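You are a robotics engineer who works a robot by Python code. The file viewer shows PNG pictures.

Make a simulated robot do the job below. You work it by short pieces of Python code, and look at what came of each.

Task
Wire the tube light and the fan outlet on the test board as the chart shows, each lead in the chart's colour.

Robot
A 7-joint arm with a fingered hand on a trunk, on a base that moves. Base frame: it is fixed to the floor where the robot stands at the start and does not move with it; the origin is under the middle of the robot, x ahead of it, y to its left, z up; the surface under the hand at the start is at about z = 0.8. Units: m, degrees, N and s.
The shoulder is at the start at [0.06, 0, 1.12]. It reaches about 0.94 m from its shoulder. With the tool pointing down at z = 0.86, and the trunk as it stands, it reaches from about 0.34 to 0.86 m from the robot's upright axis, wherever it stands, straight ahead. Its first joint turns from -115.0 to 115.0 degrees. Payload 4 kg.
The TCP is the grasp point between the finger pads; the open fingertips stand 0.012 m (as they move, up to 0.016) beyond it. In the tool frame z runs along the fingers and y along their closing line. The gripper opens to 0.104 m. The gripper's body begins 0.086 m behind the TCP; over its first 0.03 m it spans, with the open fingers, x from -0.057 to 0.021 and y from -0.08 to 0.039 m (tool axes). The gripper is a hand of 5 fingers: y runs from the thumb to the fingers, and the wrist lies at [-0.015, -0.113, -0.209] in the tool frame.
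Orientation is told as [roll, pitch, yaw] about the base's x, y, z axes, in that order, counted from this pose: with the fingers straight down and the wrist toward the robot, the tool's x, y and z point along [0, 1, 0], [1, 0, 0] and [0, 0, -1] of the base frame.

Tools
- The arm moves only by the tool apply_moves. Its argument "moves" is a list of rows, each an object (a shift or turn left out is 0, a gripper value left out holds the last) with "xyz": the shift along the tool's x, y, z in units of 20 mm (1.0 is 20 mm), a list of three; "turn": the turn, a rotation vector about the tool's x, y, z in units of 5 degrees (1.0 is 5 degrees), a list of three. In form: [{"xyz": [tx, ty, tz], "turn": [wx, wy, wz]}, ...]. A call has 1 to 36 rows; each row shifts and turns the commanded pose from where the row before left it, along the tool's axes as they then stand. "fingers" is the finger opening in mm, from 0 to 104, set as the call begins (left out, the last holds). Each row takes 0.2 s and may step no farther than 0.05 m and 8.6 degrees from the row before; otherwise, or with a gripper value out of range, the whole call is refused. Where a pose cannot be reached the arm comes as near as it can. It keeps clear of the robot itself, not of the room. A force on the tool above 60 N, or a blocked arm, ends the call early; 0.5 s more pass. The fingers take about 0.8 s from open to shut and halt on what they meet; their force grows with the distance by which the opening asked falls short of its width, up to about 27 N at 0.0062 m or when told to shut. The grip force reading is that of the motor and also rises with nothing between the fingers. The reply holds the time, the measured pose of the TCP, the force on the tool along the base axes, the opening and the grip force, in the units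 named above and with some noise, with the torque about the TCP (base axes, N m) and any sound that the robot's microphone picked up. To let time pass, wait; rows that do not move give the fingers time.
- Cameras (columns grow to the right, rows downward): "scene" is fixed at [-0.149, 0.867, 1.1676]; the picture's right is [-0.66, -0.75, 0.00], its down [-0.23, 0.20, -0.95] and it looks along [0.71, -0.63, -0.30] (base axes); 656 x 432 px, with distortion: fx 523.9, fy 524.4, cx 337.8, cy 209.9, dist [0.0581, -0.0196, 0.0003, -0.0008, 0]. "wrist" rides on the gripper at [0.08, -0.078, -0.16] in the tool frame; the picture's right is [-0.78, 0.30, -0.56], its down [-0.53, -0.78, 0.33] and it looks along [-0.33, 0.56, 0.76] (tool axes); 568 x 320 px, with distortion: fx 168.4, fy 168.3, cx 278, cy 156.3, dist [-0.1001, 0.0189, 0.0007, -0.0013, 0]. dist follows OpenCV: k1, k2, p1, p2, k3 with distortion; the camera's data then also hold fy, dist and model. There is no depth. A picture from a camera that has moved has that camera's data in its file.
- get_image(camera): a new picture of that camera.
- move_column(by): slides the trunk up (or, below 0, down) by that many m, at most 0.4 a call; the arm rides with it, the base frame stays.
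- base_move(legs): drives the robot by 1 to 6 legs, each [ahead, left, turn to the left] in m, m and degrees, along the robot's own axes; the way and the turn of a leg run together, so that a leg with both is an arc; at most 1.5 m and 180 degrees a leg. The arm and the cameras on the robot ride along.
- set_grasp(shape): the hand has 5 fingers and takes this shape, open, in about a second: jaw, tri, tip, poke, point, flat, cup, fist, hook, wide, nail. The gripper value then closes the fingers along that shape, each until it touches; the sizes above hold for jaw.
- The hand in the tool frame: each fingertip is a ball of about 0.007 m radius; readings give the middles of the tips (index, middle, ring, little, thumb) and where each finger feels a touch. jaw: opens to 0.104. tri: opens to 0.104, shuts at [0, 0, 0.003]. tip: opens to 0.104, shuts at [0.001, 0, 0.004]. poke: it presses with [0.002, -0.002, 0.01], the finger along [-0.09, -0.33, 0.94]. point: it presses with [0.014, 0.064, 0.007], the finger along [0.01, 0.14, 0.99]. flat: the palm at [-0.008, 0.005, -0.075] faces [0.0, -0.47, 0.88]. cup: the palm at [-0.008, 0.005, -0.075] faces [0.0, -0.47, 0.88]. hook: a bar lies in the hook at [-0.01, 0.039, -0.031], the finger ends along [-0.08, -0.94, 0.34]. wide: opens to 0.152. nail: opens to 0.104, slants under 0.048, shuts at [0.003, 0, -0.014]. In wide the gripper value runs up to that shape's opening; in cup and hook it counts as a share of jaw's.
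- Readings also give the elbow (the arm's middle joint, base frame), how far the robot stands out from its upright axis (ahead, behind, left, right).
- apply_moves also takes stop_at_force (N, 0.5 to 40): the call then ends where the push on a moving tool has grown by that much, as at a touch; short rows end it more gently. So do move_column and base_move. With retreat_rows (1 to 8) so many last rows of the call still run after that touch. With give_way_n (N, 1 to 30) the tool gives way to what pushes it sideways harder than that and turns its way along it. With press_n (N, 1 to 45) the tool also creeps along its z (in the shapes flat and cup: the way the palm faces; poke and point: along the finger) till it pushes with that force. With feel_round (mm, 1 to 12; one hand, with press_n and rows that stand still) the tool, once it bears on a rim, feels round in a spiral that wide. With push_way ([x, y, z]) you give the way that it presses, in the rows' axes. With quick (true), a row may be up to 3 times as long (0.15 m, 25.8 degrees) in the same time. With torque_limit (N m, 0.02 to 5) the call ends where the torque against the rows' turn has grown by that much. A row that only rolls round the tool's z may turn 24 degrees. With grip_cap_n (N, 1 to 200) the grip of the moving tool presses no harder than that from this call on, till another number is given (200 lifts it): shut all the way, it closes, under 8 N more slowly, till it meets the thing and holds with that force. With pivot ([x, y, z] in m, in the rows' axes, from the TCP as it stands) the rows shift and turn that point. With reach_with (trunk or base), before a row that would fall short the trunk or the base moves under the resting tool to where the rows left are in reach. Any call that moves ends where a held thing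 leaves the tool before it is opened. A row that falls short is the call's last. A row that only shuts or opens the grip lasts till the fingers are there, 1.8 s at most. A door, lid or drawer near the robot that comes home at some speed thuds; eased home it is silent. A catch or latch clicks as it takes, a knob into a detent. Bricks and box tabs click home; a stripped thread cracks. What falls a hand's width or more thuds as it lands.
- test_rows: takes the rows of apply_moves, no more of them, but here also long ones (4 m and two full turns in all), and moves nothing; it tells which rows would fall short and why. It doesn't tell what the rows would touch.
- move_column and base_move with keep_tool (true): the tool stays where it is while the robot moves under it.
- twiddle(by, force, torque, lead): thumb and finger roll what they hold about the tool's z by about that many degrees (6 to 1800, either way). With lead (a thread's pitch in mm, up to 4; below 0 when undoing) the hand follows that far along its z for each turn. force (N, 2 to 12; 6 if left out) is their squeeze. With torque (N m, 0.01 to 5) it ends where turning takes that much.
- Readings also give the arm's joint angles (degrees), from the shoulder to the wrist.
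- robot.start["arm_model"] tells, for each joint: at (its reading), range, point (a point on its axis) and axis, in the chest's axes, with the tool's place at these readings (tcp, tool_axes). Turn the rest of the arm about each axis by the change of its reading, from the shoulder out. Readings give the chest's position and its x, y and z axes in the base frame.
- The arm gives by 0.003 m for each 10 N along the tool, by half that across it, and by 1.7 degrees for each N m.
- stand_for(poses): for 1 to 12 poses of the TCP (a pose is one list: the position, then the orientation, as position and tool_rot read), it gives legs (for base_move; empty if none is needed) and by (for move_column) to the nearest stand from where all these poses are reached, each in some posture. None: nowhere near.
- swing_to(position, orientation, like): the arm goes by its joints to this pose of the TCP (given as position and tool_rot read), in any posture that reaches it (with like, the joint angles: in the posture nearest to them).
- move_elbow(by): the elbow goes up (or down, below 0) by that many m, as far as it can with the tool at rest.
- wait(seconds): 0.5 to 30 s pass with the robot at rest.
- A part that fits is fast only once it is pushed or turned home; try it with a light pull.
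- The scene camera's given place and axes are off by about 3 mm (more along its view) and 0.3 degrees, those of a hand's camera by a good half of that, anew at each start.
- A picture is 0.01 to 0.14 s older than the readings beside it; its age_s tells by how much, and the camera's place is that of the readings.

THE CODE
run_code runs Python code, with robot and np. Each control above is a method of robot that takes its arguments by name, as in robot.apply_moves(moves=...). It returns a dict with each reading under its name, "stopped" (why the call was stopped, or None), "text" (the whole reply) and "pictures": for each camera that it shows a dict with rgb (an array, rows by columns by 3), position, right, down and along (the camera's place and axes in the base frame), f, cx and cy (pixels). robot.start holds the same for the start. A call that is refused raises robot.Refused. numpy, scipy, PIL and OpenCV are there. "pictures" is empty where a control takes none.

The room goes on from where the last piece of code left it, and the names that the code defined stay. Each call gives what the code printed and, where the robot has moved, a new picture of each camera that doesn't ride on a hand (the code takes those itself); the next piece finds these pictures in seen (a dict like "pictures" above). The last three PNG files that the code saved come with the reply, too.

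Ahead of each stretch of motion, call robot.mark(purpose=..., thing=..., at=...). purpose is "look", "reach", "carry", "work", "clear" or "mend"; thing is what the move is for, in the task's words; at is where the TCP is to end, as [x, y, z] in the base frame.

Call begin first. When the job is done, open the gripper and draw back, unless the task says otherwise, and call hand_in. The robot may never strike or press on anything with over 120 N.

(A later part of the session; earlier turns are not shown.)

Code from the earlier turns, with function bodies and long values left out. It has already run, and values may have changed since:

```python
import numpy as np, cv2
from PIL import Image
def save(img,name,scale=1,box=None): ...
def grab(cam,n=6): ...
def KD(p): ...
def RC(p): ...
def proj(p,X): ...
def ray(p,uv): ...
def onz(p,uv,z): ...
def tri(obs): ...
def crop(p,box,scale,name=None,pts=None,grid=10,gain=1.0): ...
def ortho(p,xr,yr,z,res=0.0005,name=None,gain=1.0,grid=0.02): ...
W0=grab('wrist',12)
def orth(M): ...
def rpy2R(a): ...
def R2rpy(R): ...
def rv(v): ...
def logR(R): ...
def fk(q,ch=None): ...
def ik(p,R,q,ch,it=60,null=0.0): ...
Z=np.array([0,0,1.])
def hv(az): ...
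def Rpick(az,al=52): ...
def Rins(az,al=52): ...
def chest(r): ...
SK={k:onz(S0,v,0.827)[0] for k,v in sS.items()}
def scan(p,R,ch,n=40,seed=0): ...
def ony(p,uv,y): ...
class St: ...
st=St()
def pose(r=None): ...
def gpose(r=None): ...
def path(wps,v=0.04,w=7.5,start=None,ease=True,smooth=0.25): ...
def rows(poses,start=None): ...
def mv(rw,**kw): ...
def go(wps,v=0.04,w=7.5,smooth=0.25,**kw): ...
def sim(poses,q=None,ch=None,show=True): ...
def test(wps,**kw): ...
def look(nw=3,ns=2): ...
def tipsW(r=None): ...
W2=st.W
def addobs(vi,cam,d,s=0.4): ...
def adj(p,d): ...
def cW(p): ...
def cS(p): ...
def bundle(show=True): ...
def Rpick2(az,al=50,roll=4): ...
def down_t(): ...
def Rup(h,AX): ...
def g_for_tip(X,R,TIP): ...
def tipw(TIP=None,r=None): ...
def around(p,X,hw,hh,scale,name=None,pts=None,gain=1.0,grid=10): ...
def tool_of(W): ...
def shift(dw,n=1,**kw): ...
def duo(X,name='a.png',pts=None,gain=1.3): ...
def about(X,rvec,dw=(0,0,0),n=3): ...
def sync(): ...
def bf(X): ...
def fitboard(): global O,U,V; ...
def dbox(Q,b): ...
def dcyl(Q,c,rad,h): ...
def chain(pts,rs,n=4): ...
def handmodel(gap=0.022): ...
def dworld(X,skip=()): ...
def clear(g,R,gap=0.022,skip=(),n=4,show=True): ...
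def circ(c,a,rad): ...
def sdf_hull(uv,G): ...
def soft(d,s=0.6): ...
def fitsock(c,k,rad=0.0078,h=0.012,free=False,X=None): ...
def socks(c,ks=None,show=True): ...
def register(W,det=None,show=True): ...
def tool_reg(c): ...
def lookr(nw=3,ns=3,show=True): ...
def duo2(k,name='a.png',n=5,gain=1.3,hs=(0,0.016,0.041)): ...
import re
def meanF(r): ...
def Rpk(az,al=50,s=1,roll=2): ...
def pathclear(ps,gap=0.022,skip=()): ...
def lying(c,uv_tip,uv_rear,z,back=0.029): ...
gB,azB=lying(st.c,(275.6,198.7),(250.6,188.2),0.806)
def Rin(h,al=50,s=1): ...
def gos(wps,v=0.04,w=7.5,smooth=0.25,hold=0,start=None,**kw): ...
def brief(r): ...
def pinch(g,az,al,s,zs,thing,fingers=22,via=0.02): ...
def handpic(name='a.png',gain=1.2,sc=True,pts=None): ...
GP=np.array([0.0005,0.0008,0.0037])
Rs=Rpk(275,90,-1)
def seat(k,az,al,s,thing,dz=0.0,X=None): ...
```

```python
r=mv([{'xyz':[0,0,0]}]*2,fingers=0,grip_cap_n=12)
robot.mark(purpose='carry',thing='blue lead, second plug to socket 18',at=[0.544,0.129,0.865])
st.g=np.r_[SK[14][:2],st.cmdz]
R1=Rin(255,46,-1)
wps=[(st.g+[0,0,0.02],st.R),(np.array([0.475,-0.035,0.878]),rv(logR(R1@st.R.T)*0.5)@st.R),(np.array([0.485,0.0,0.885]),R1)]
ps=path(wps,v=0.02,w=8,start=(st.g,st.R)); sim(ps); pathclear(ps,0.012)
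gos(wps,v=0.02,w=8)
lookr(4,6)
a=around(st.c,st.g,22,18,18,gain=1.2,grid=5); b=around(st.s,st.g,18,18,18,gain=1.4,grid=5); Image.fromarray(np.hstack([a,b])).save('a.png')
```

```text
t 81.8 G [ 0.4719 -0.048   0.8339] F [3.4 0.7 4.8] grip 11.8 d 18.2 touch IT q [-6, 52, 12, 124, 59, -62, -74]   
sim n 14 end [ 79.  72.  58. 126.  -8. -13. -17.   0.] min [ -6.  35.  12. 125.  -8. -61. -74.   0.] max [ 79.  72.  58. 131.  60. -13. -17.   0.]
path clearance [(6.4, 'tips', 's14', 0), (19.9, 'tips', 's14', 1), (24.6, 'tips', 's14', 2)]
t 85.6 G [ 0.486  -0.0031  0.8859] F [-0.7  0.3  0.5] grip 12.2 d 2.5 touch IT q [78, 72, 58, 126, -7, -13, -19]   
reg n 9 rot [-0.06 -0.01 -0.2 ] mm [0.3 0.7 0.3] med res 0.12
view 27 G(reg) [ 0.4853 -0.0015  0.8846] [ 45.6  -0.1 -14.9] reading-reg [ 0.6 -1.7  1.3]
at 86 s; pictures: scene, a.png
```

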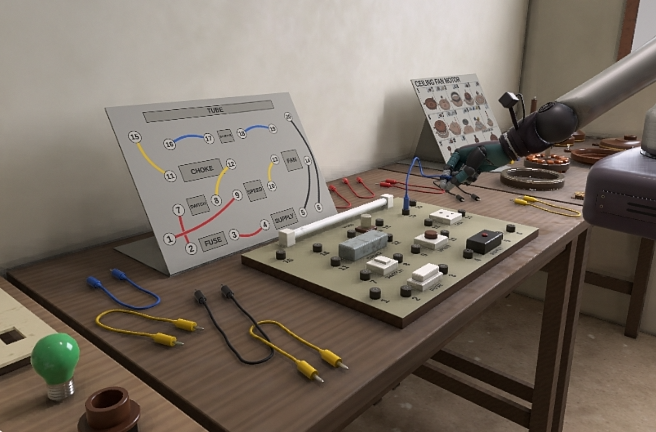

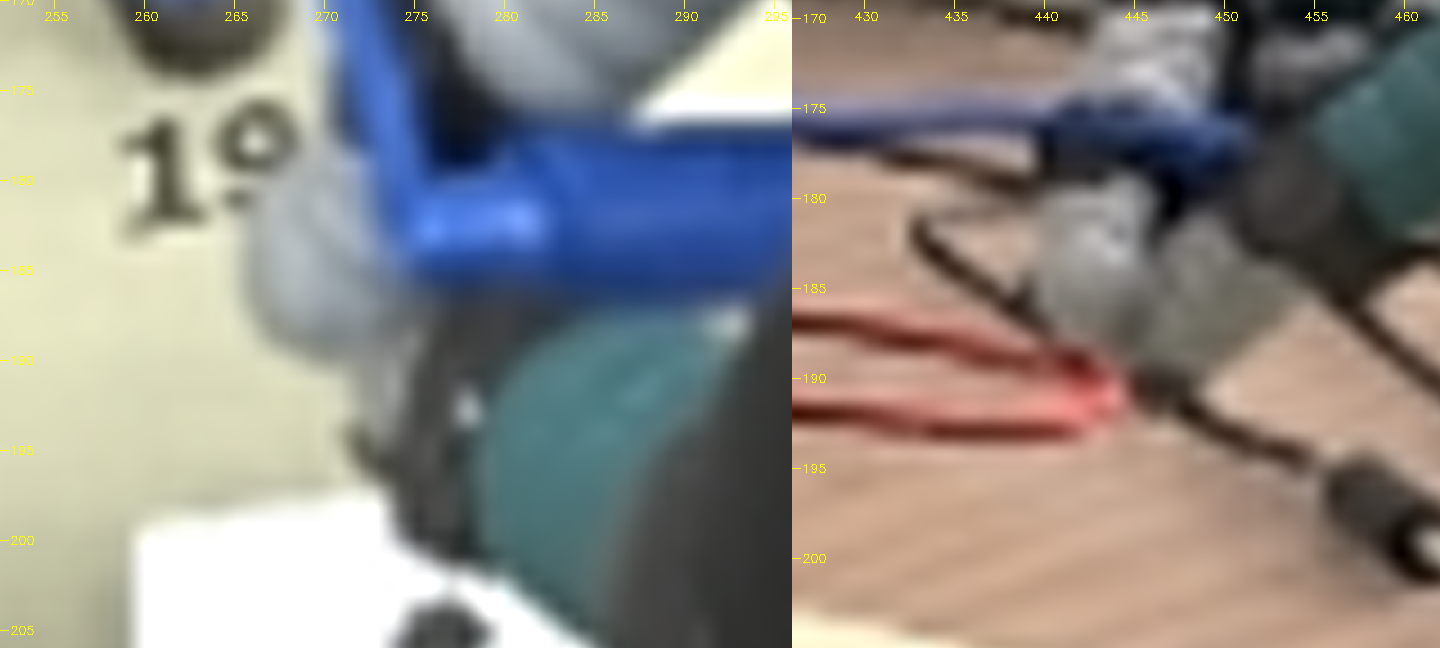

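```python
print(st.r['fingertips'], re.search(r'touch: .*',st.r['text']).group(0))
crop(st.c,(200,90,380,260),6,'a.png',grid=20); crop(st.s,(390,120,520,225),8,'b.png',gain=1.3)
```

```text
[[0.0068, 0.0019, 0.0031], [-0.0091, -0.0019, -0.0586], [-0.0246, -0.0043, -0.0657], [-0.0369, -0.0058, -0.0696], [-0.0027, -0.0006, 0.0005]] touch: [[0.005, 0.0071, -0.0156], -, -, -, [0.0022, -0.0046, -0.0186]]
at 86 s; pictures: a.png, b.png
```

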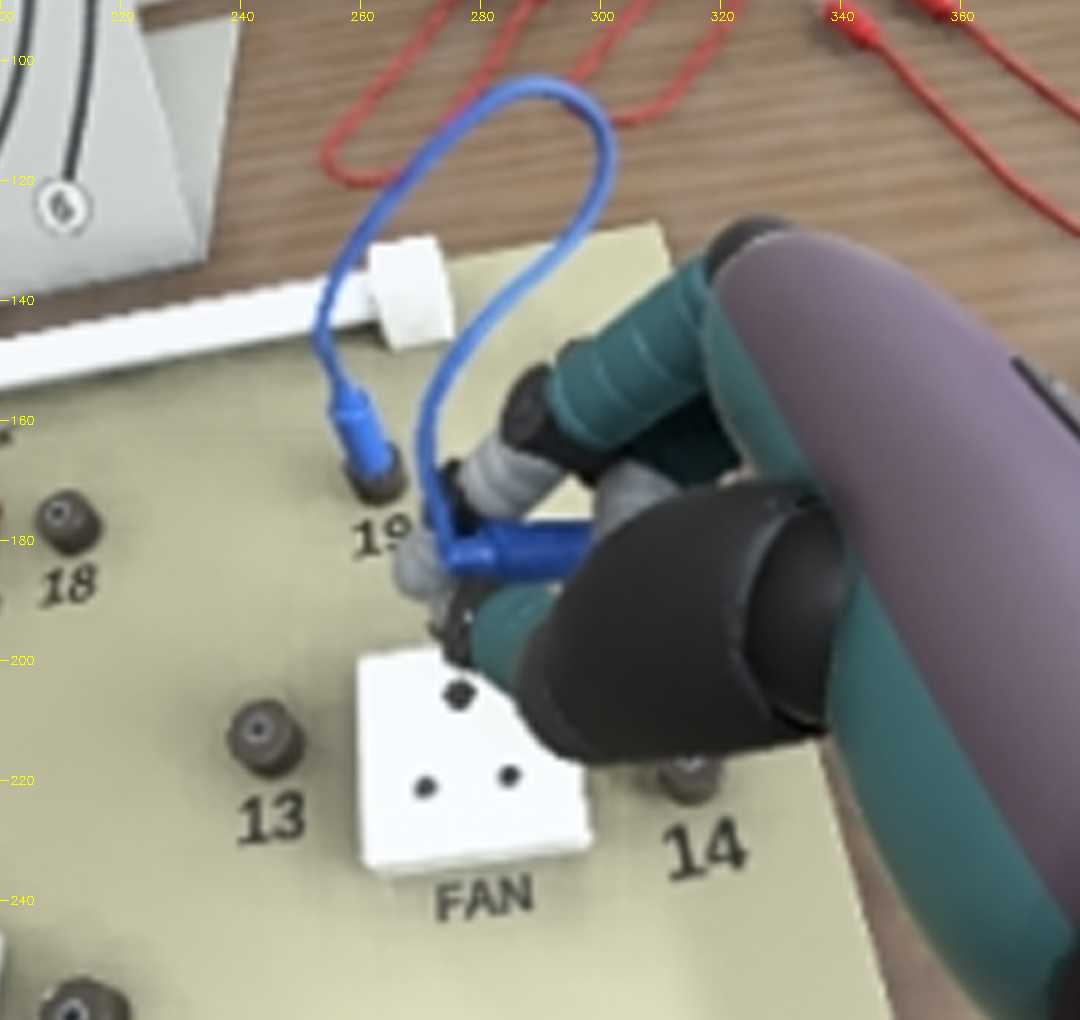

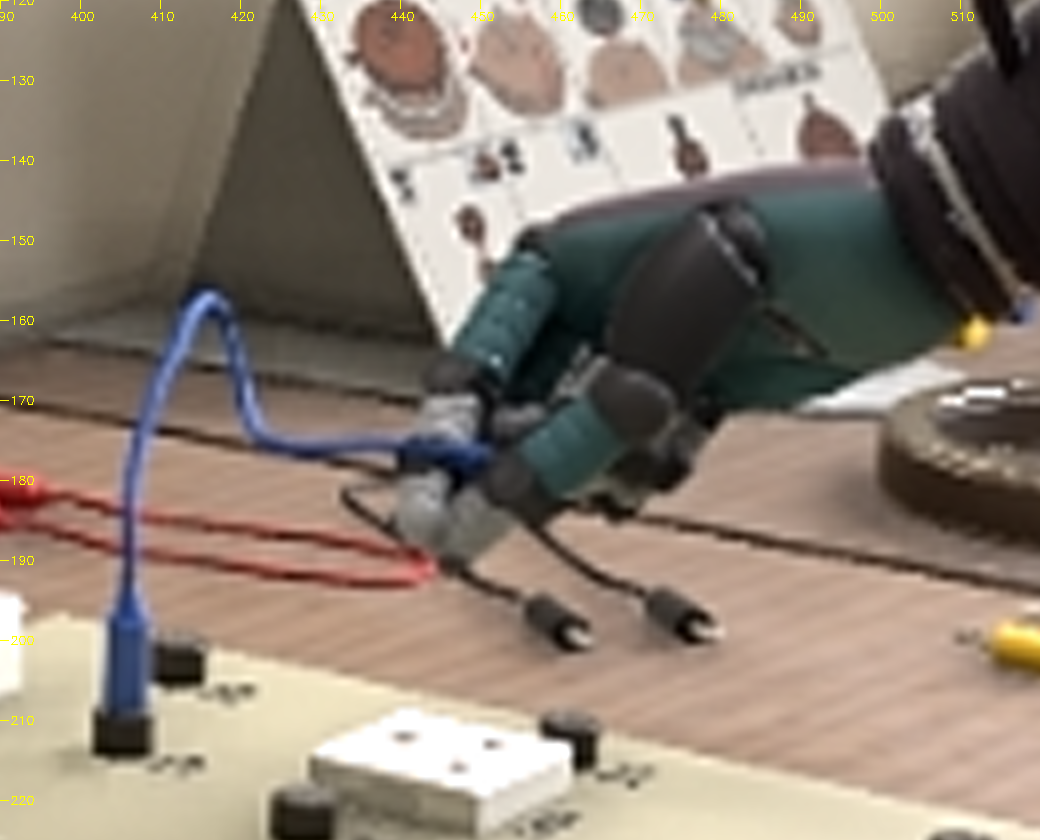

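```python
robot.mark(purpose='mend',thing='blue lead, second plug: lay it down',at=[0.415,0.0,0.832])
Rd=Rpk(205,78,-1,0); gd=np.array([0.418,0.0,0.8285])
wps=[(gd+[0.01,0,0.03],Rd),(gd,Rd)]
ps=path(wps,v=0.02,w=8,start=(st.g,st.R)); sim(ps); pathclear(ps,0.03)
gos(wps,v=0.02,w=8)
r=mv([{'xyz':[0,0,0]}]*3,fingers=30)
lookr(3,3); handpic()
```

```text
sim n 12 end [  6.  49.  29. 118. 103. -62. -37.   0.] min [  6.  36.  29. 117.  -3. -63. -42.   0.] max [ 75.  68.  57. 134. 105. -17. -12.   0.]
path clearance [(14.8, 'index', 'fan', 11), (17.2, 'tips', 'fan', 10), (23.1, 'tips', 'fan', 9)]
t 89.4 G [0.4164 0.0016 0.8282] F [-1.4 -0.5 -0.8] grip 12.3 d 2.5 touch IT q [10, 50, 33, 118, 101, -65, -37]   
t 91.1 G [0.4164 0.0015 0.8282] F [-0.2 -0.3 -0.2] grip 0.0 d 45.8  q [10, 50, 33, 118, 101, -65, -37]   
reg n 2 rot [-0.05 -0.06 -0.05] mm [-0.9  0.6 -1.4] med res 0.12
view 28 G(reg) [0.4179 0.0012 0.8271] [-12.    0.2 -64.9] reading-reg [-1.5  0.3  1.1]
at 91 s; pictures: scene, a.png
```

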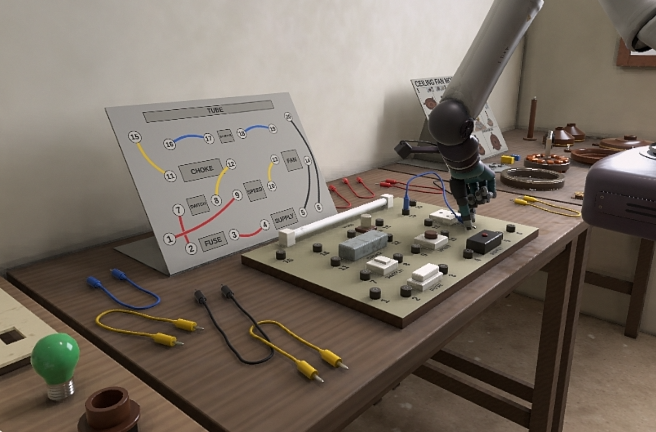

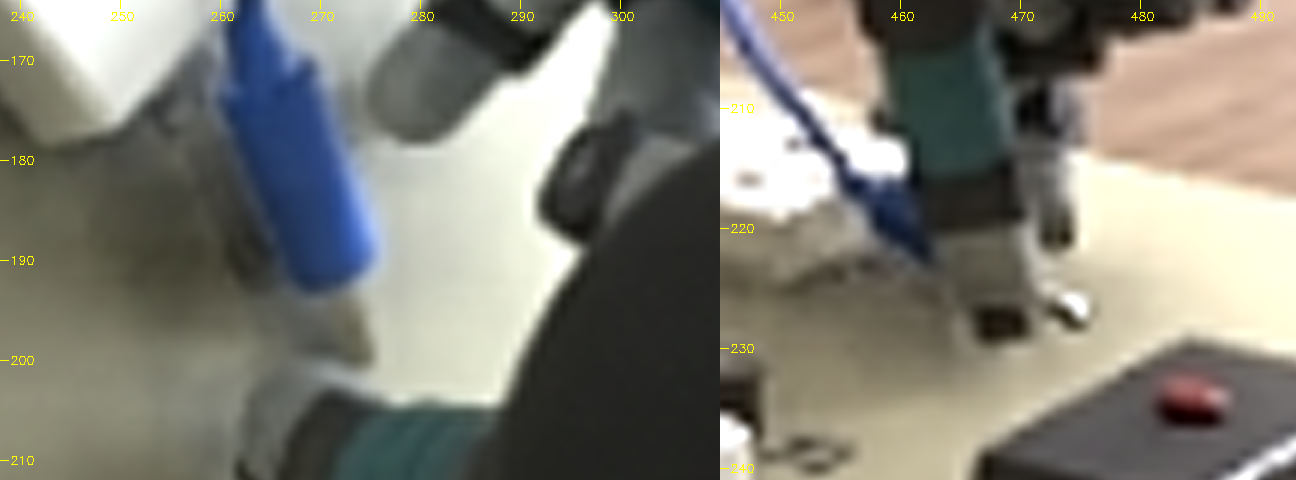

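```python
lookr(5,6)
a=crop(st.c,(245,150,295,210),12,gain=1.2,grid=5); b=crop(st.s,(445,200,485,236),20,gain=1.3,grid=5); Image.fromarray(np.hstack([a,b])).save('a.png')
Xr,e=tri([(st.c,(264.8,172.5)),(st.s,(457.8,217.6))]); print(Xr,e); Xt=onz(st.c,(274,200),0.817)[0]; print(Xt,np.linalg.norm(Xr-Xt),proj(st.s,[Xt]))
```

```text
reg n 2 rot [-0.05 -0.06 -0.05] mm [-0.9  0.6 -1.4] med res 0.12
view 29 G(reg) [0.4179 0.0012 0.827 ] [-12.    0.2 -64.9] reading-reg [-1.5  0.3  1.1]
[0.4412 0.0058 0.8308] [array([-0.56, -0.  ]), array([ 0.24, -0.19])]
[0.4021 0.0023 0.817 ] 0.04165631344448211 [[475.0084 228.2655]]
at 91 s; pictures: a.png
```

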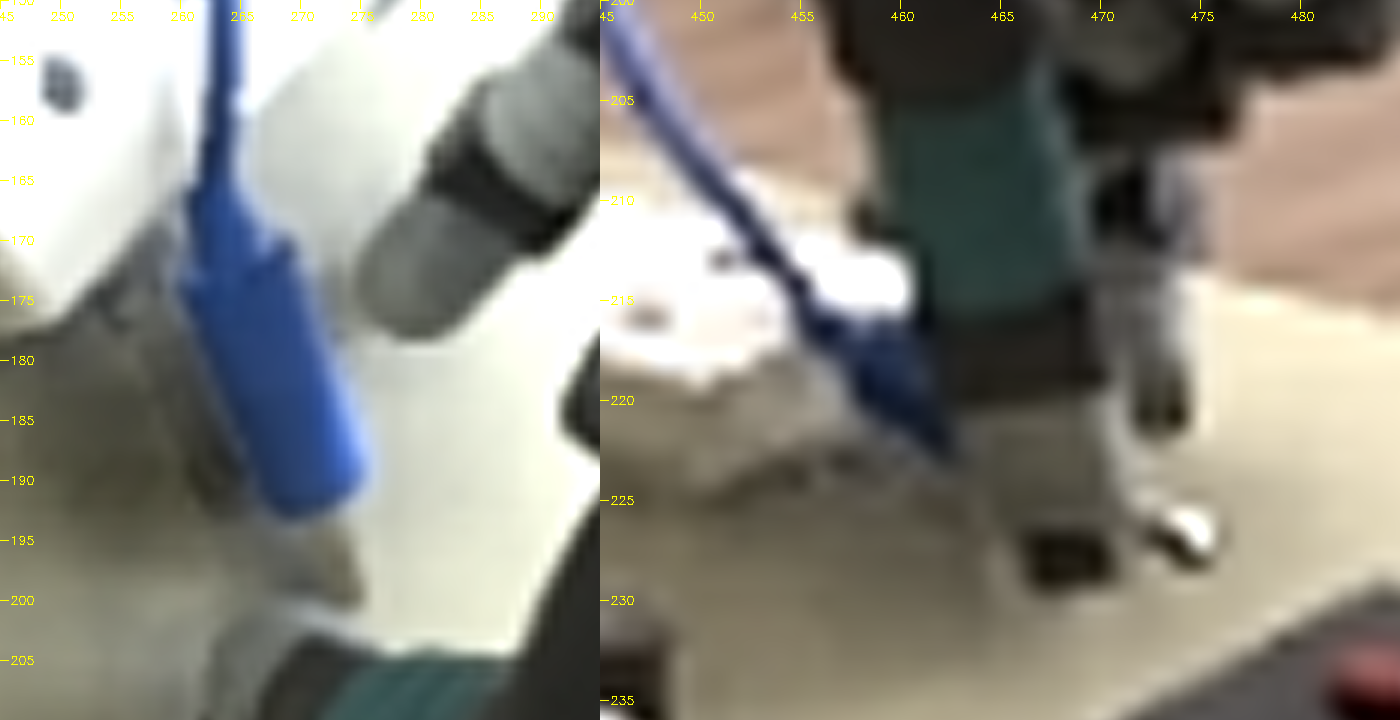

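```python
def Rax(a,al,s=1,roll=0):
    """hand for a plug whose pin points along a (may slant down)"""
    a=np.array(a,float); a/=np.linalg.norm(a); y=np.cross(a,Z); y/=np.linalg.norm(y); dn=np.cross(a,y); t=np.radians(al)
    z=a*np.cos(t)+dn*np.sin(t); x=s*(a*np.sin(t)-dn*np.cos(t)); return rv(s*a*np.radians(roll))@np.array([x,np.cross(z,x),z]).T
Xt=np.array([0.4025,0.002,0.8175]); aB=(Xt-Xr)/np.linalg.norm(Xt-Xr); gB=Xt-aB*0.030; Rb=Rax(aB,57); print(gB,R2rpy(Rb))
robot.mark(purpose='mend',thing='blue lead, second plug',at=[float(x) for x in gB])
Rm=Rpk(105,90,1,0)
wps=[(st.g+[-0.005,0,0.03],st.R),(np.array([0.405,0.0,0.875]),Rm),(gB+[-0.008,0,0.03],Rb)]
ps=path(wps,v=0.02,w=8.3,start=(st.g,st.R)); sim(ps); pathclear(ps,0.022); print(robot.test_rows(moves=rows(ps,start=(st.g,st.R)))['text'])
```

```text
[0.4308 0.0048 0.8272] [14.1954  0.     95.5641]
sim n 22 end [ 53.  67.  56.  99. -21.  59. -85.   0.] min [ 10.  34.  34.  99. -21. -65. -85.   0.] max [ 63.  67.  56. 140. 102.  59. -38.   0.]
path clearance [(21.9, 'index', 'fan', 0), (30.4, 'tips', 'fan', 21), (30.8, 'tips', 'fan', 20)]
every row is in reach
fingertips at the last pose, as now bent (base frame): [[0.421, 0.025, 0.859], [0.444, 0.001, 0.906], [0.462, -0.001, 0.91], [0.474, 0.0, 0.914], [0.425, -0.02, 0.86]]
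at 91 s; pictures: scene
```

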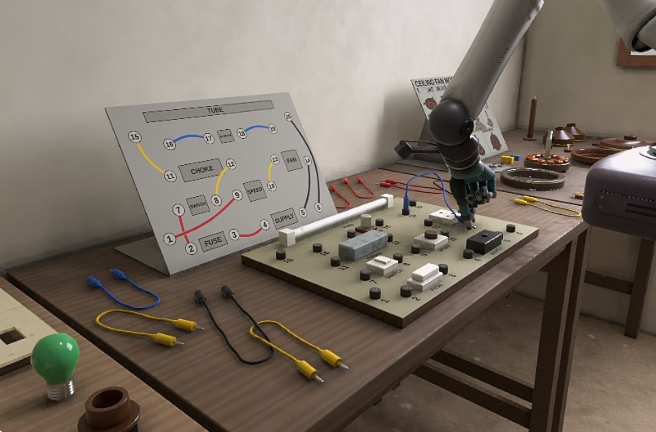

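```python
CAMDIR=np.array([0.40,-0.33,-0.855])
def hover(g,R,t=0.035): return np.array(g)+t*(R@CAMDIR)
wps[-1]=(hover(gB,Rb),Rb)
gos(wps,v=0.02,w=8.3,fingers=22)
lookr(4,4); a=around(st.c,gB,32,24,12,pts=[Xt,Xr],gain=1.1); b=around(st.s,gB,24,18,16,gain=1.3,pts=[Xt,Xr]); Image.fromarray(np.hstack([a,b])).save('a.png')
```

```text
t 96.0 G [ 0.4249 -0.0095  0.8626] F [ 1.  -0.1  0.1] grip 0.0 d 36.4  q [53, 65, 54, 98, -18, 60, -89]   
reg n 14 rot [-0.02  0.01  0.07] mm [-0.2 -0.7  0.4] med res 0.08
view 30 G(reg) [ 0.4248 -0.0088  0.861 ] [14.1 -0.3 95.3] reading-reg [ 0.1 -0.7  1.7]
at 96 s; pictures: scene, a.png
```

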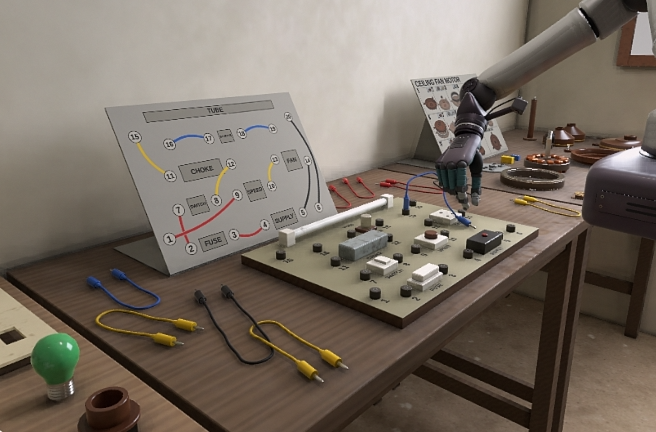

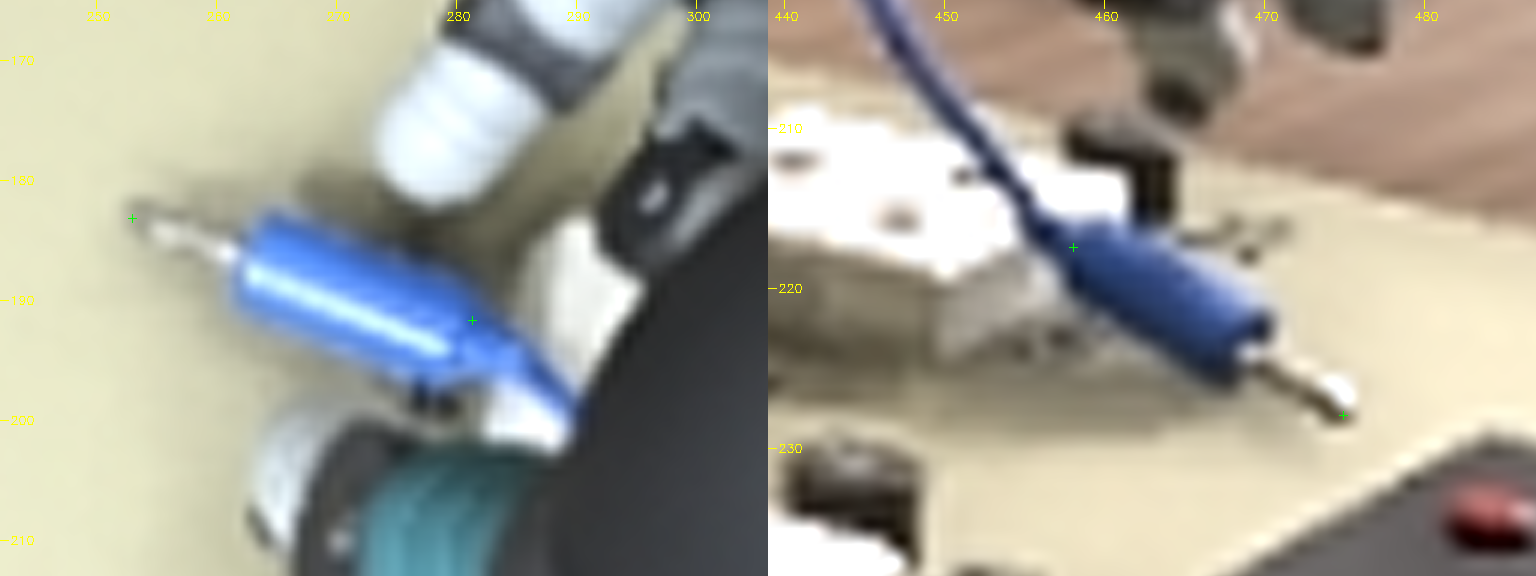

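```python
Xt,e1=tri([(st.c,(252.8,182.3)),(st.s,(475.3,227.6))]); Xr,e2=tri([(st.c,(280,193.5)),(st.s,(459,218.3))]); print(Xt,Xr,e1,e2,np.linalg.norm(Xt-Xr))
aB=(Xt-Xr)/np.linalg.norm(Xt-Xr); Rb=Rax(aB,57); up=np.cross(np.cross(aB,Z),aB); up/=np.linalg.norm(up)
gB=Xt-aB*0.030+up*0.0012; print(gB,aB); clear(gB,Rb)
gos([(gB+[0,0,0.012]-Rb[:,1]*0.001,Rb),(gB,Rb)],v=0.01,smooth=0.1)
lookr(3,3); a=around(st.c,gB,32,24,12,pts=[Xt,Xr],gain=1.1); b=around(st.s,gB,24,18,16,gain=1.3,pts=[Xt,Xr]); Image.fromarray(np.hstack([a,b])).save('a.png')
```

```text
[0.4016 0.0024 0.8186] [0.4408 0.0033 0.8286] [array([-0.07,  0.  ]), array([-0.05, -0.02])] [array([-0.2 ,  0.01]), array([-0.12, -0.06])] 0.040476453406866245
[0.4304 0.0031 0.8271] [-0.969  -0.0212 -0.2461]
[(9.8, 'tips', 'fan'), (11.0, 'index', 'fan'), (13.5, 'thumb', 'fan'), (15.7, 'curl', 'fan')]
t 97.4 G [0.4316 0.002  0.8283] F [ 0.4 -0.2 -1. ] grip 0.1 d 36.4  q [48, 69, 50, 94, -17, 59, -84]   
reg n 11 rot [-0.04 -0.    0.04] mm [-1.   0.1  0.5] med res 0.07
view 31 G(reg) [0.431  0.0027 0.8278] [18.9  0.3 91.3] reading-reg [ 0.6 -0.8  0.4]
at 97 s; pictures: scene, a.png
```

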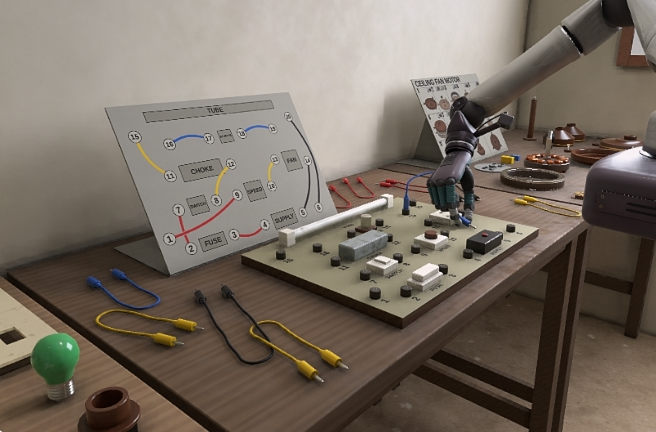

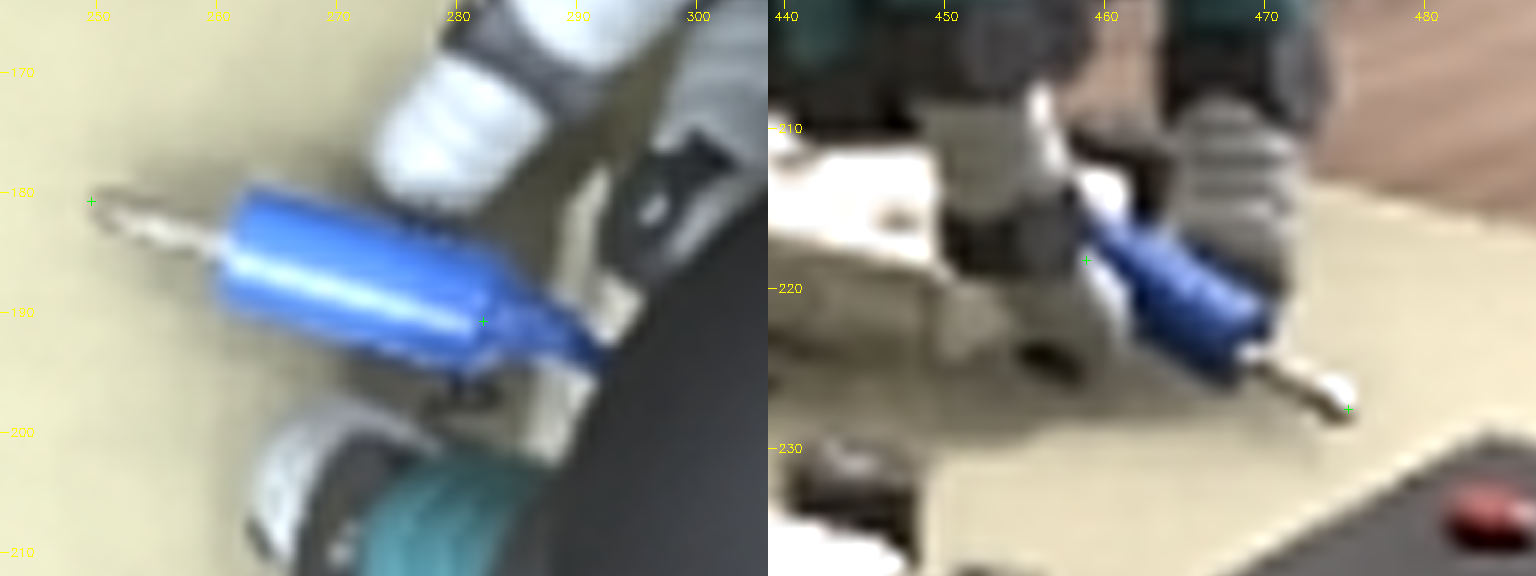

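```python
r=mv(shift([0,0,-0.0006],1)+[{'xyz':[0,0,0]}],fingers=0,grip_cap_n=6)
lookr(3,0,show=False); print(st.g)
TIP=st.R.T@(Xt-st.p); AX=st.R.T@aB; print(TIP,AX)
def carry_up(k,h,mids,thing,v=0.025,hz=0.007,lift=0.02):
    Ri=Rup(h,AX); gi=g_for_tip(SK[k]+[0,0,hz],Ri,TIP); dr=logR(Ri@st.R.T)
    wps=[(st.g+[0,0,lift],st.R)]+[(np.array(m),rv(dr*f)@st.R) for m,f in mids]+[(gi+[0,0,0.012],Ri),(gi,Ri)]
    ps=path(wps,v=v,w=8,start=(st.g,st.R),smooth=0.15); sim(ps); pathclear(ps[1:],0.012,skip=('s%d'%k,)); clear(gi-[0,0,hz+0.019],Ri,0.012,skip=('s%d'%k,))
    robot.mark(purpose='carry',thing=thing+' to socket %d'%k,at=[float(x) for x in gi])
    return wps
wps=carry_up(18,205,[((0.46,0.05,0.88),0.6)],'blue lead, second plug')
gos(wps,v=0.025,w=8,smooth=0.15)
duo2(18,hs=(0,0.007,0.023,0.048))
```

```text
t 98.8 G [0.4308 0.003  0.827 ] F [ 0.3 -0.4  0.5] grip 6.6 d 21.3 touch IT q [48, 70, 50, 94, -17, 59, -84]   
[0.4311 0.003  0.8269]
[0.0258 0.001  0.0211] [0.8378 0.002  0.5459]
sim n 13 end [  62.   95.   71.  110.  -49.   18. -127.    0.] min [  49.   66.   51.   95.  -49.   18. -127.    0.] max [ 67.  95.  71. 116. -17.  59. -84.   0.]
path clearance [(18.1, 'tips', 'fan', 0), (21.2, 'tips', 'fan', 1), (23.0, 'tips', 'can', 11)]
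[(14.5, 'index', 'can'), (15.6, 'tips', 'starter'), (17.0, 'tips', 'can'), (18.1, 'index', 'starter')]
t 102.1 G [0.5436 0.129  0.8671] F [ 0.2  0.4 -0.4] grip 6.2 d 21.3 touch IT q [61, 92, 70, 110, -41, 16, -133]   
reg n 2 rot [ 0.04  0.01 -0.01] mm [-0.6 -0.5 -0.8] med res 0.26
view 33 G(reg) [0.5428 0.1281 0.8641] [-56.5   0.1 115. ] reading-reg [0.8 0.9 3.1]
at 102 s; pictures: scene, a.png
```

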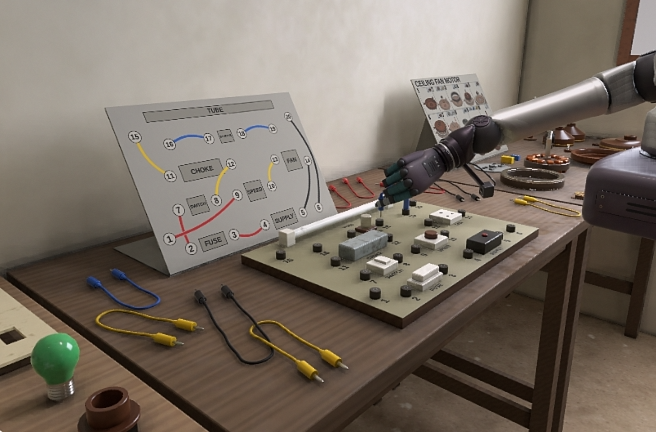

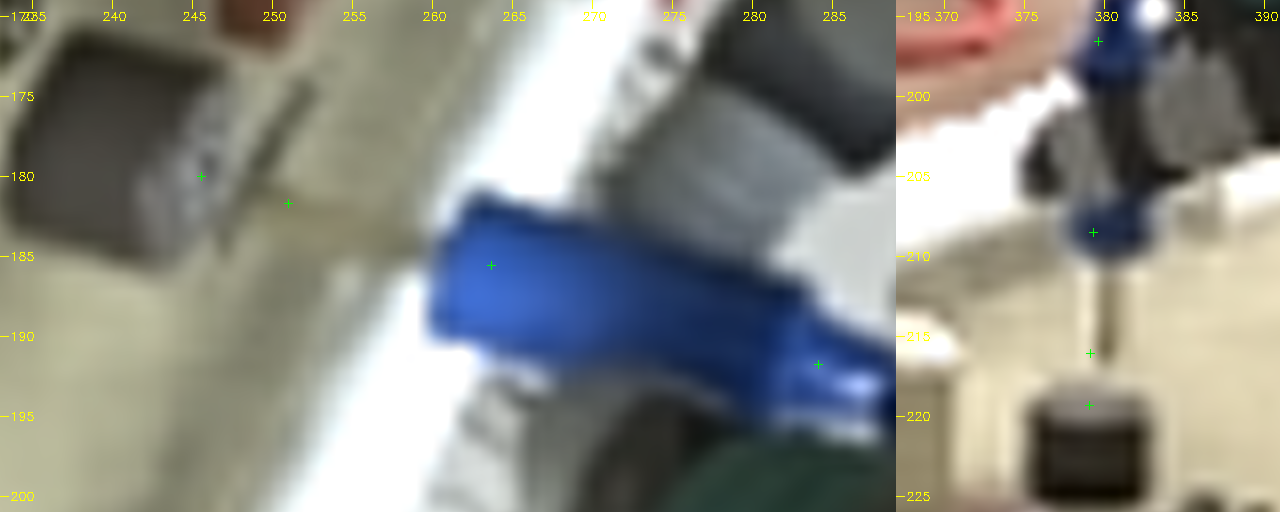

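```python
def anchor(c,k,uv):
    """turn the camera a little so that socket k falls on the pixel where it is seen"""
    a=ray(c,uv)[0]; b=SK[k]-c['position']; b/=np.linalg.norm(b); Q=rv(np.cross(a,b)); q=dict(c)
    for n in ('right','down','along'): q[n]=Q@c[n]
    return q
def offset(k,wt,wf,s_t,s_f,wsock=None):
    c=anchor(st.c,k,wsock) if wsock is not None else st.c
    Xt,e=tri([(c,wt),(st.s,s_t)]); Xf,e2=tri([(c,wf),(st.s,s_f)]); a=(Xf-Xt)/np.linalg.norm(Xf-Xt)
    print('tip mm',np.round((Xt-SK[k])*1000,1),e,'lean',np.round(np.degrees(a[:2]),1)); return Xt-SK[k]
def feed(k,off,thing,depth=0.0065):
    robot.mark(purpose='work',thing=thing+' into socket %d'%k,at=[float(SK[k][0]),float(SK[k][1]),0.845])
    a=max(0,off[2]-0.003); rest=off[2]-a+depth
    r=mv(shift([-off[0],-off[1],-a],2)+shift([0,0,-rest],4)+[{'xyz':[0,0,0]}]*2); st.depth=depth; return r
def home(k,colour,cap=16,total=0.0225):
    r=mv(shift([0,0,-(total-st.depth)],6)+[{'xyz':[0,0,0]}]*2,fingers=0,grip_cap_n=cap); st.depth=total
    if 'snap' in r['text']: st.plugged[k]=colour
    return r
o=fitsock(st.c,18,rad=0.008); print(o)
off=offset(18,(249,181.4),(262,185.6),(380.1,216.6),(380.4,209.2),wsock=o['uv'])
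r=feed(18,off,'blue lead, second plug')
duo2(18,hs=(0,0.0105,0.0355))
```

```text
{'uv': array([245.4171, 180.0027]), 'd': array([-0.1624, -0.0079]), 'dr': np.float64(0.050879918034270034), 'fg': np.float64(57.60761377223615), 'bg': np.float64(105.52238122026696), 'e': np.float64(10.288320644817205), 'dist': np.float64(0.20596886440867712)}
tip mm [-1.1 -1.8  5.5] [array([0.13, 0.09]), array([0.02, 0.09])] lean [-0.  -0.7]
t 104.0 G [0.5446 0.1293 0.8564] F [-0.2 -0.1  3.2] grip 6.1 d 22.1 touch IT q [61, 94, 69, 110, -42, 16, -134]   
reg n 3 rot [0.08 0.01 0.02] mm [-0.5 -1.7 -0.5] med res 0.11
view 34 G(reg) [0.5437 0.1292 0.8534] [-56.7  -0.  115. ] reading-reg [0.9 0.1 2.9]
at 104 s; pictures: scene, a.png
```

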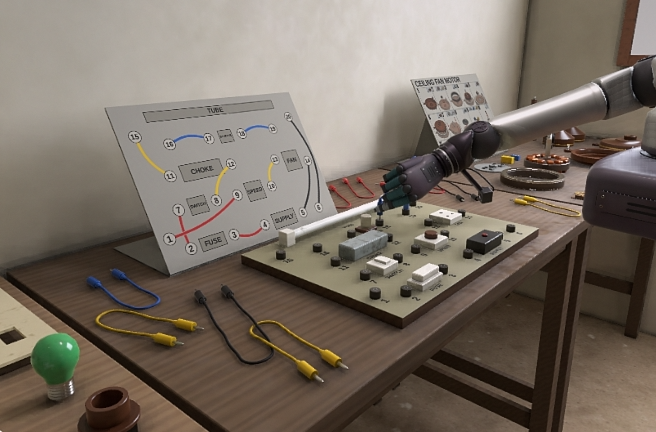

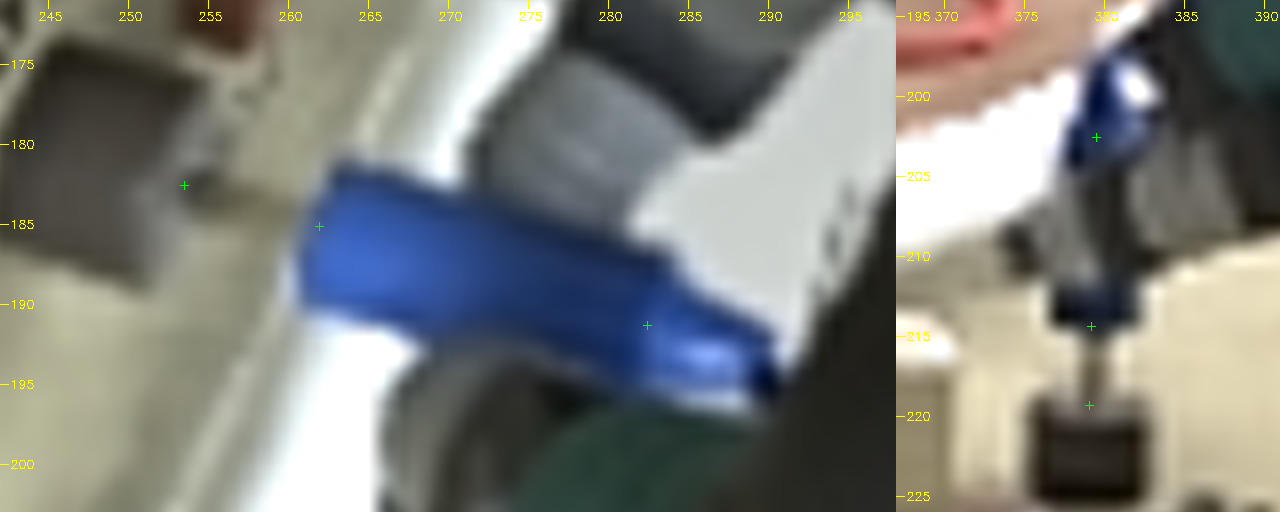

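```python
r=home(18,'blue')
duo2(18,hs=(0,0.025))
```

```text
t 105.8 G [0.5444 0.13   0.8432] F [-0.6  0.5 10.9] grip 16.2 d 20.0 touch IT q [61, 96, 68, 109, -42, 16, -136] heard: snap  
reg n 2 rot [ 0.01  0.02 -0.02] mm [-0.8 -0.2 -0.3] med res 0.3
view 35 G(reg) [0.5437 0.1299 0.8409] [-57.   -0.1 114.9] reading-reg [0.8 0.1 2.3]
at 106 s; pictures: scene, a.png
```

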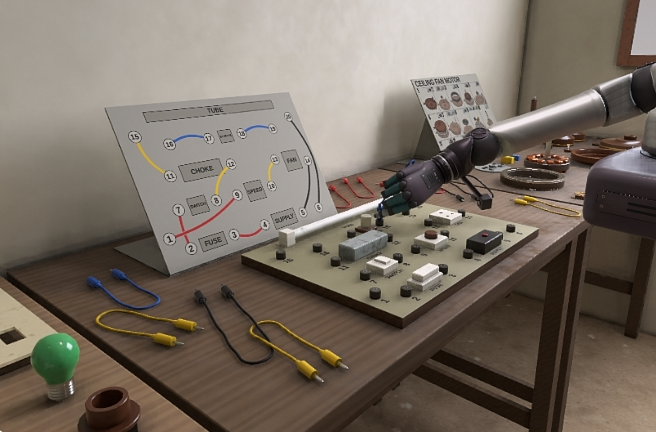

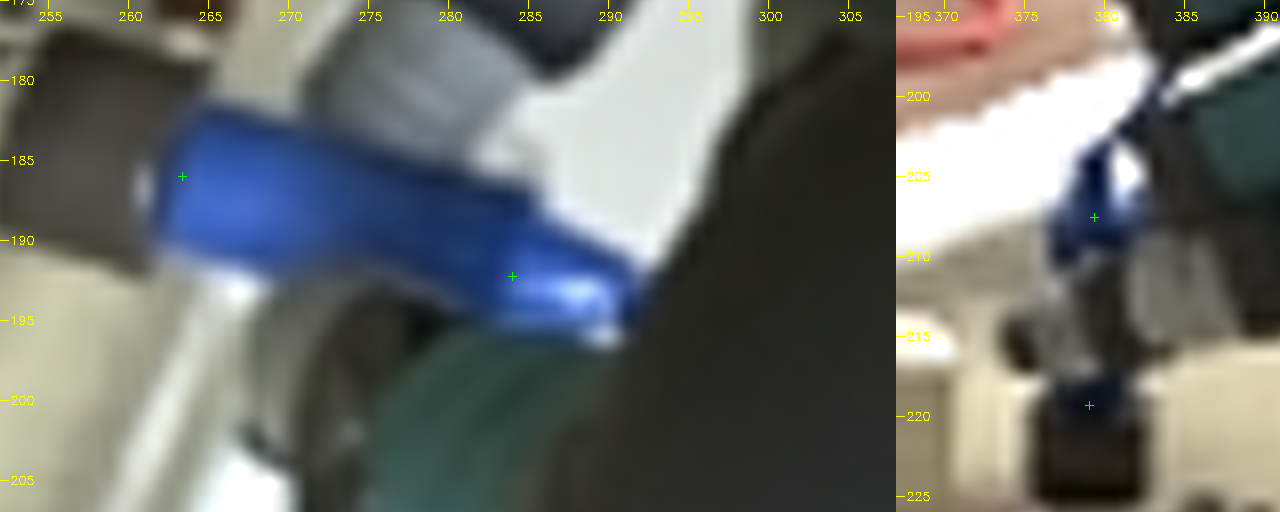

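```python
crop(st.c,(200,110,420,320),4,'a.png',grid=20)
c0=register(W0,show=False); c1=register(W2,show=False)
a=ortho(c0,(0.31,0.62),(-0.36,-0.12),0.806,0.0004,grid=0.02); b=ortho(st.views[23]['c'],(0.31,0.62),(-0.36,-0.12),0.806,0.0004,grid=0.02)
Image.fromarray(np.hstack([a,b])).save('b.png')
```

```text
at 106 s; pictures: a.png, b.png
```

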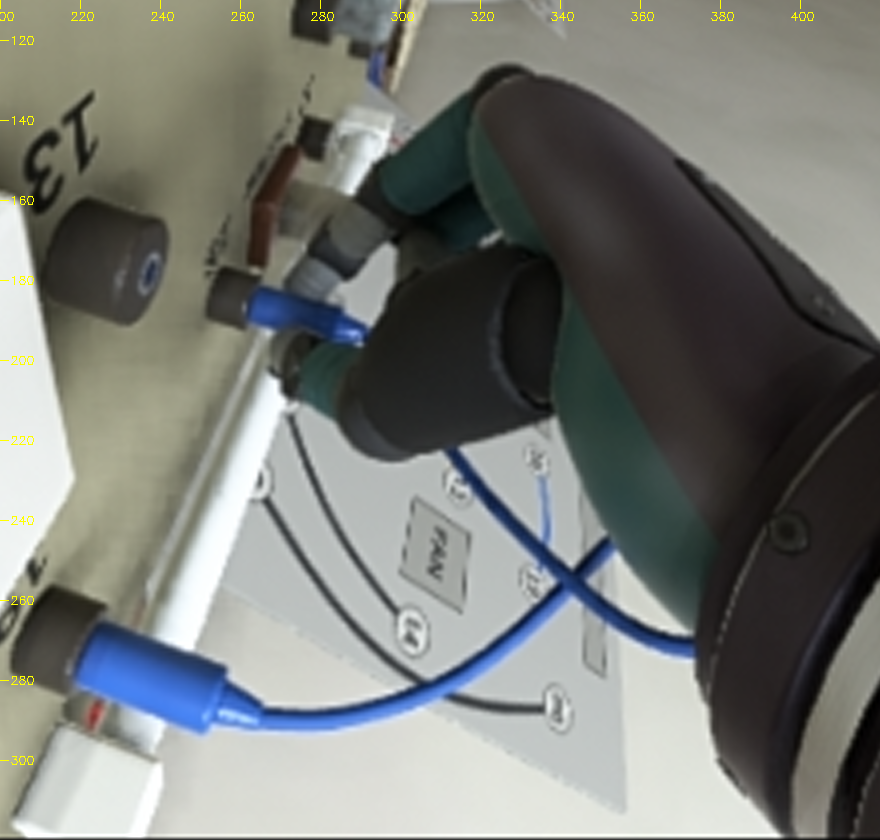

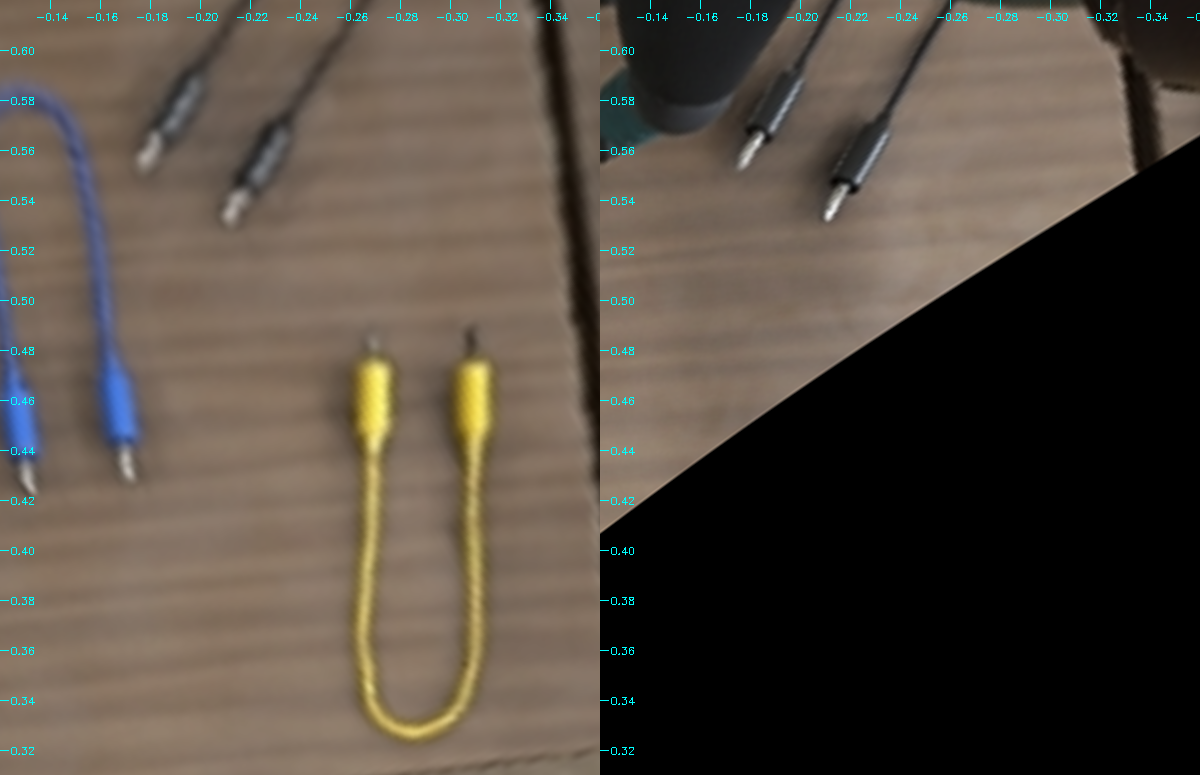

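```python
def release_wps(h,back=0.05,up=0.018,side=0.0):
    return [(st.g+hv(h)*0.02+[0,0,0.008],st.R),(st.g+hv(h)*back+[0,0,up]+st.R[:,1]*side,st.R)]
def letgo(thing,up=0.004):
    robot.mark(purpose='clear',thing=thing,at=[float(x) for x in st.g])
    return mv(shift([0,0,up],1),fingers=22)
def plan(wps,v=0.035,w=8.3,gap=0.022,skip=(),smooth=0.2,tr=True):
    ps=path(wps,v=v,w=w,start=(st.g,st.R),smooth=smooth); sim(ps); pathclear(ps,gap,skip)
    if tr:
        q=ps if len(ps)<=36 else ps[1::2]+([ps[-1]] if len(ps)%2 else [])
        print(robot.test_rows(moves=rows(q,start=(st.g,st.R)))['text'].split('\nfingertips')[0])
    return ps
def Rmid(Ra,Rb,f): return rv(logR(Rb@Ra.T)*f)@Ra
gY=np.array([0.4585,-0.2695,0.808]); Ry=Rpk(0,52)
wps=release_wps(205,0.07,0.03,0.005)+[(np.array([0.44,0.0,0.905]),Rpk(150,100,1,0)),(np.array([0.44,-0.14,0.89]),Rpk(70,80,1,0)),(hover(gY,Ry),Ry)]
ps=plan(wps,skip=('p18','s18'))
```

```text
sim n 31 end [ 79.  69.  50. 127.  27. -65.   1.   0.] min [  64.   40.   47.  112.  -47.  -65. -134.    0.] max [ 81.  96.  68. 132.  27.  16.   1.   0.]
path clearance [(18.6, 'tips', 'can', 0), (35.5, 'cam', 's6', 1), (40.7, 'tips', 's13', 2)]
every row is in reach
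at 106 s; pictures: scene
```

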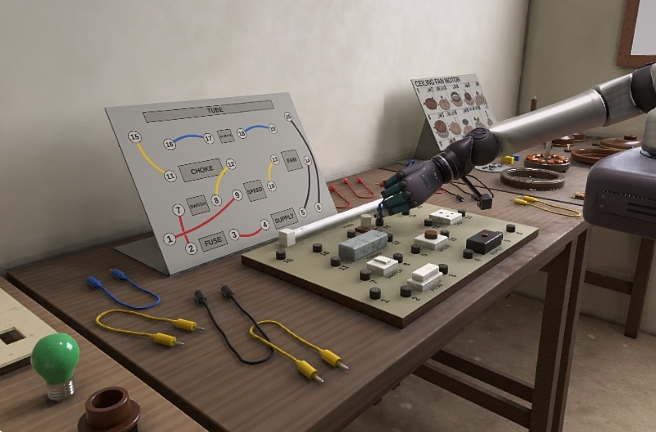

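```python
letgo('blue plug in socket 18')
gos(wps[:2],v=0.03)
lookr(2,3); crop(st.s,(340,120,500,250),7,'a.png'); crop(st.c,(150,60,420,320),3.5,'b.png',grid=50)
```

```text
t 106.6 G [0.5437 0.1296 0.8409] F [ 0.1 -0.7 -0.8] grip 0.1 d 35.3  q [61, 96, 68, 109, -42, 16, -135]   
t 107.9 G [0.4807 0.1039 0.8732] F [-0.1  0.  -1.1] grip 0.1 d 38.5  q [72, 91, 67, 122, -43, 15, -134]   
reg n 5 rot [0.07 0.14 0.04] mm [ 0.6 -0.8 -0.6] med res 0.11
view 36 G(reg) [0.4792 0.1049 0.8707] [-56.7  -0.  115. ] reading-reg [ 1.6 -1.   2.4]
at 108 s; pictures: scene, a.png, b.png
```

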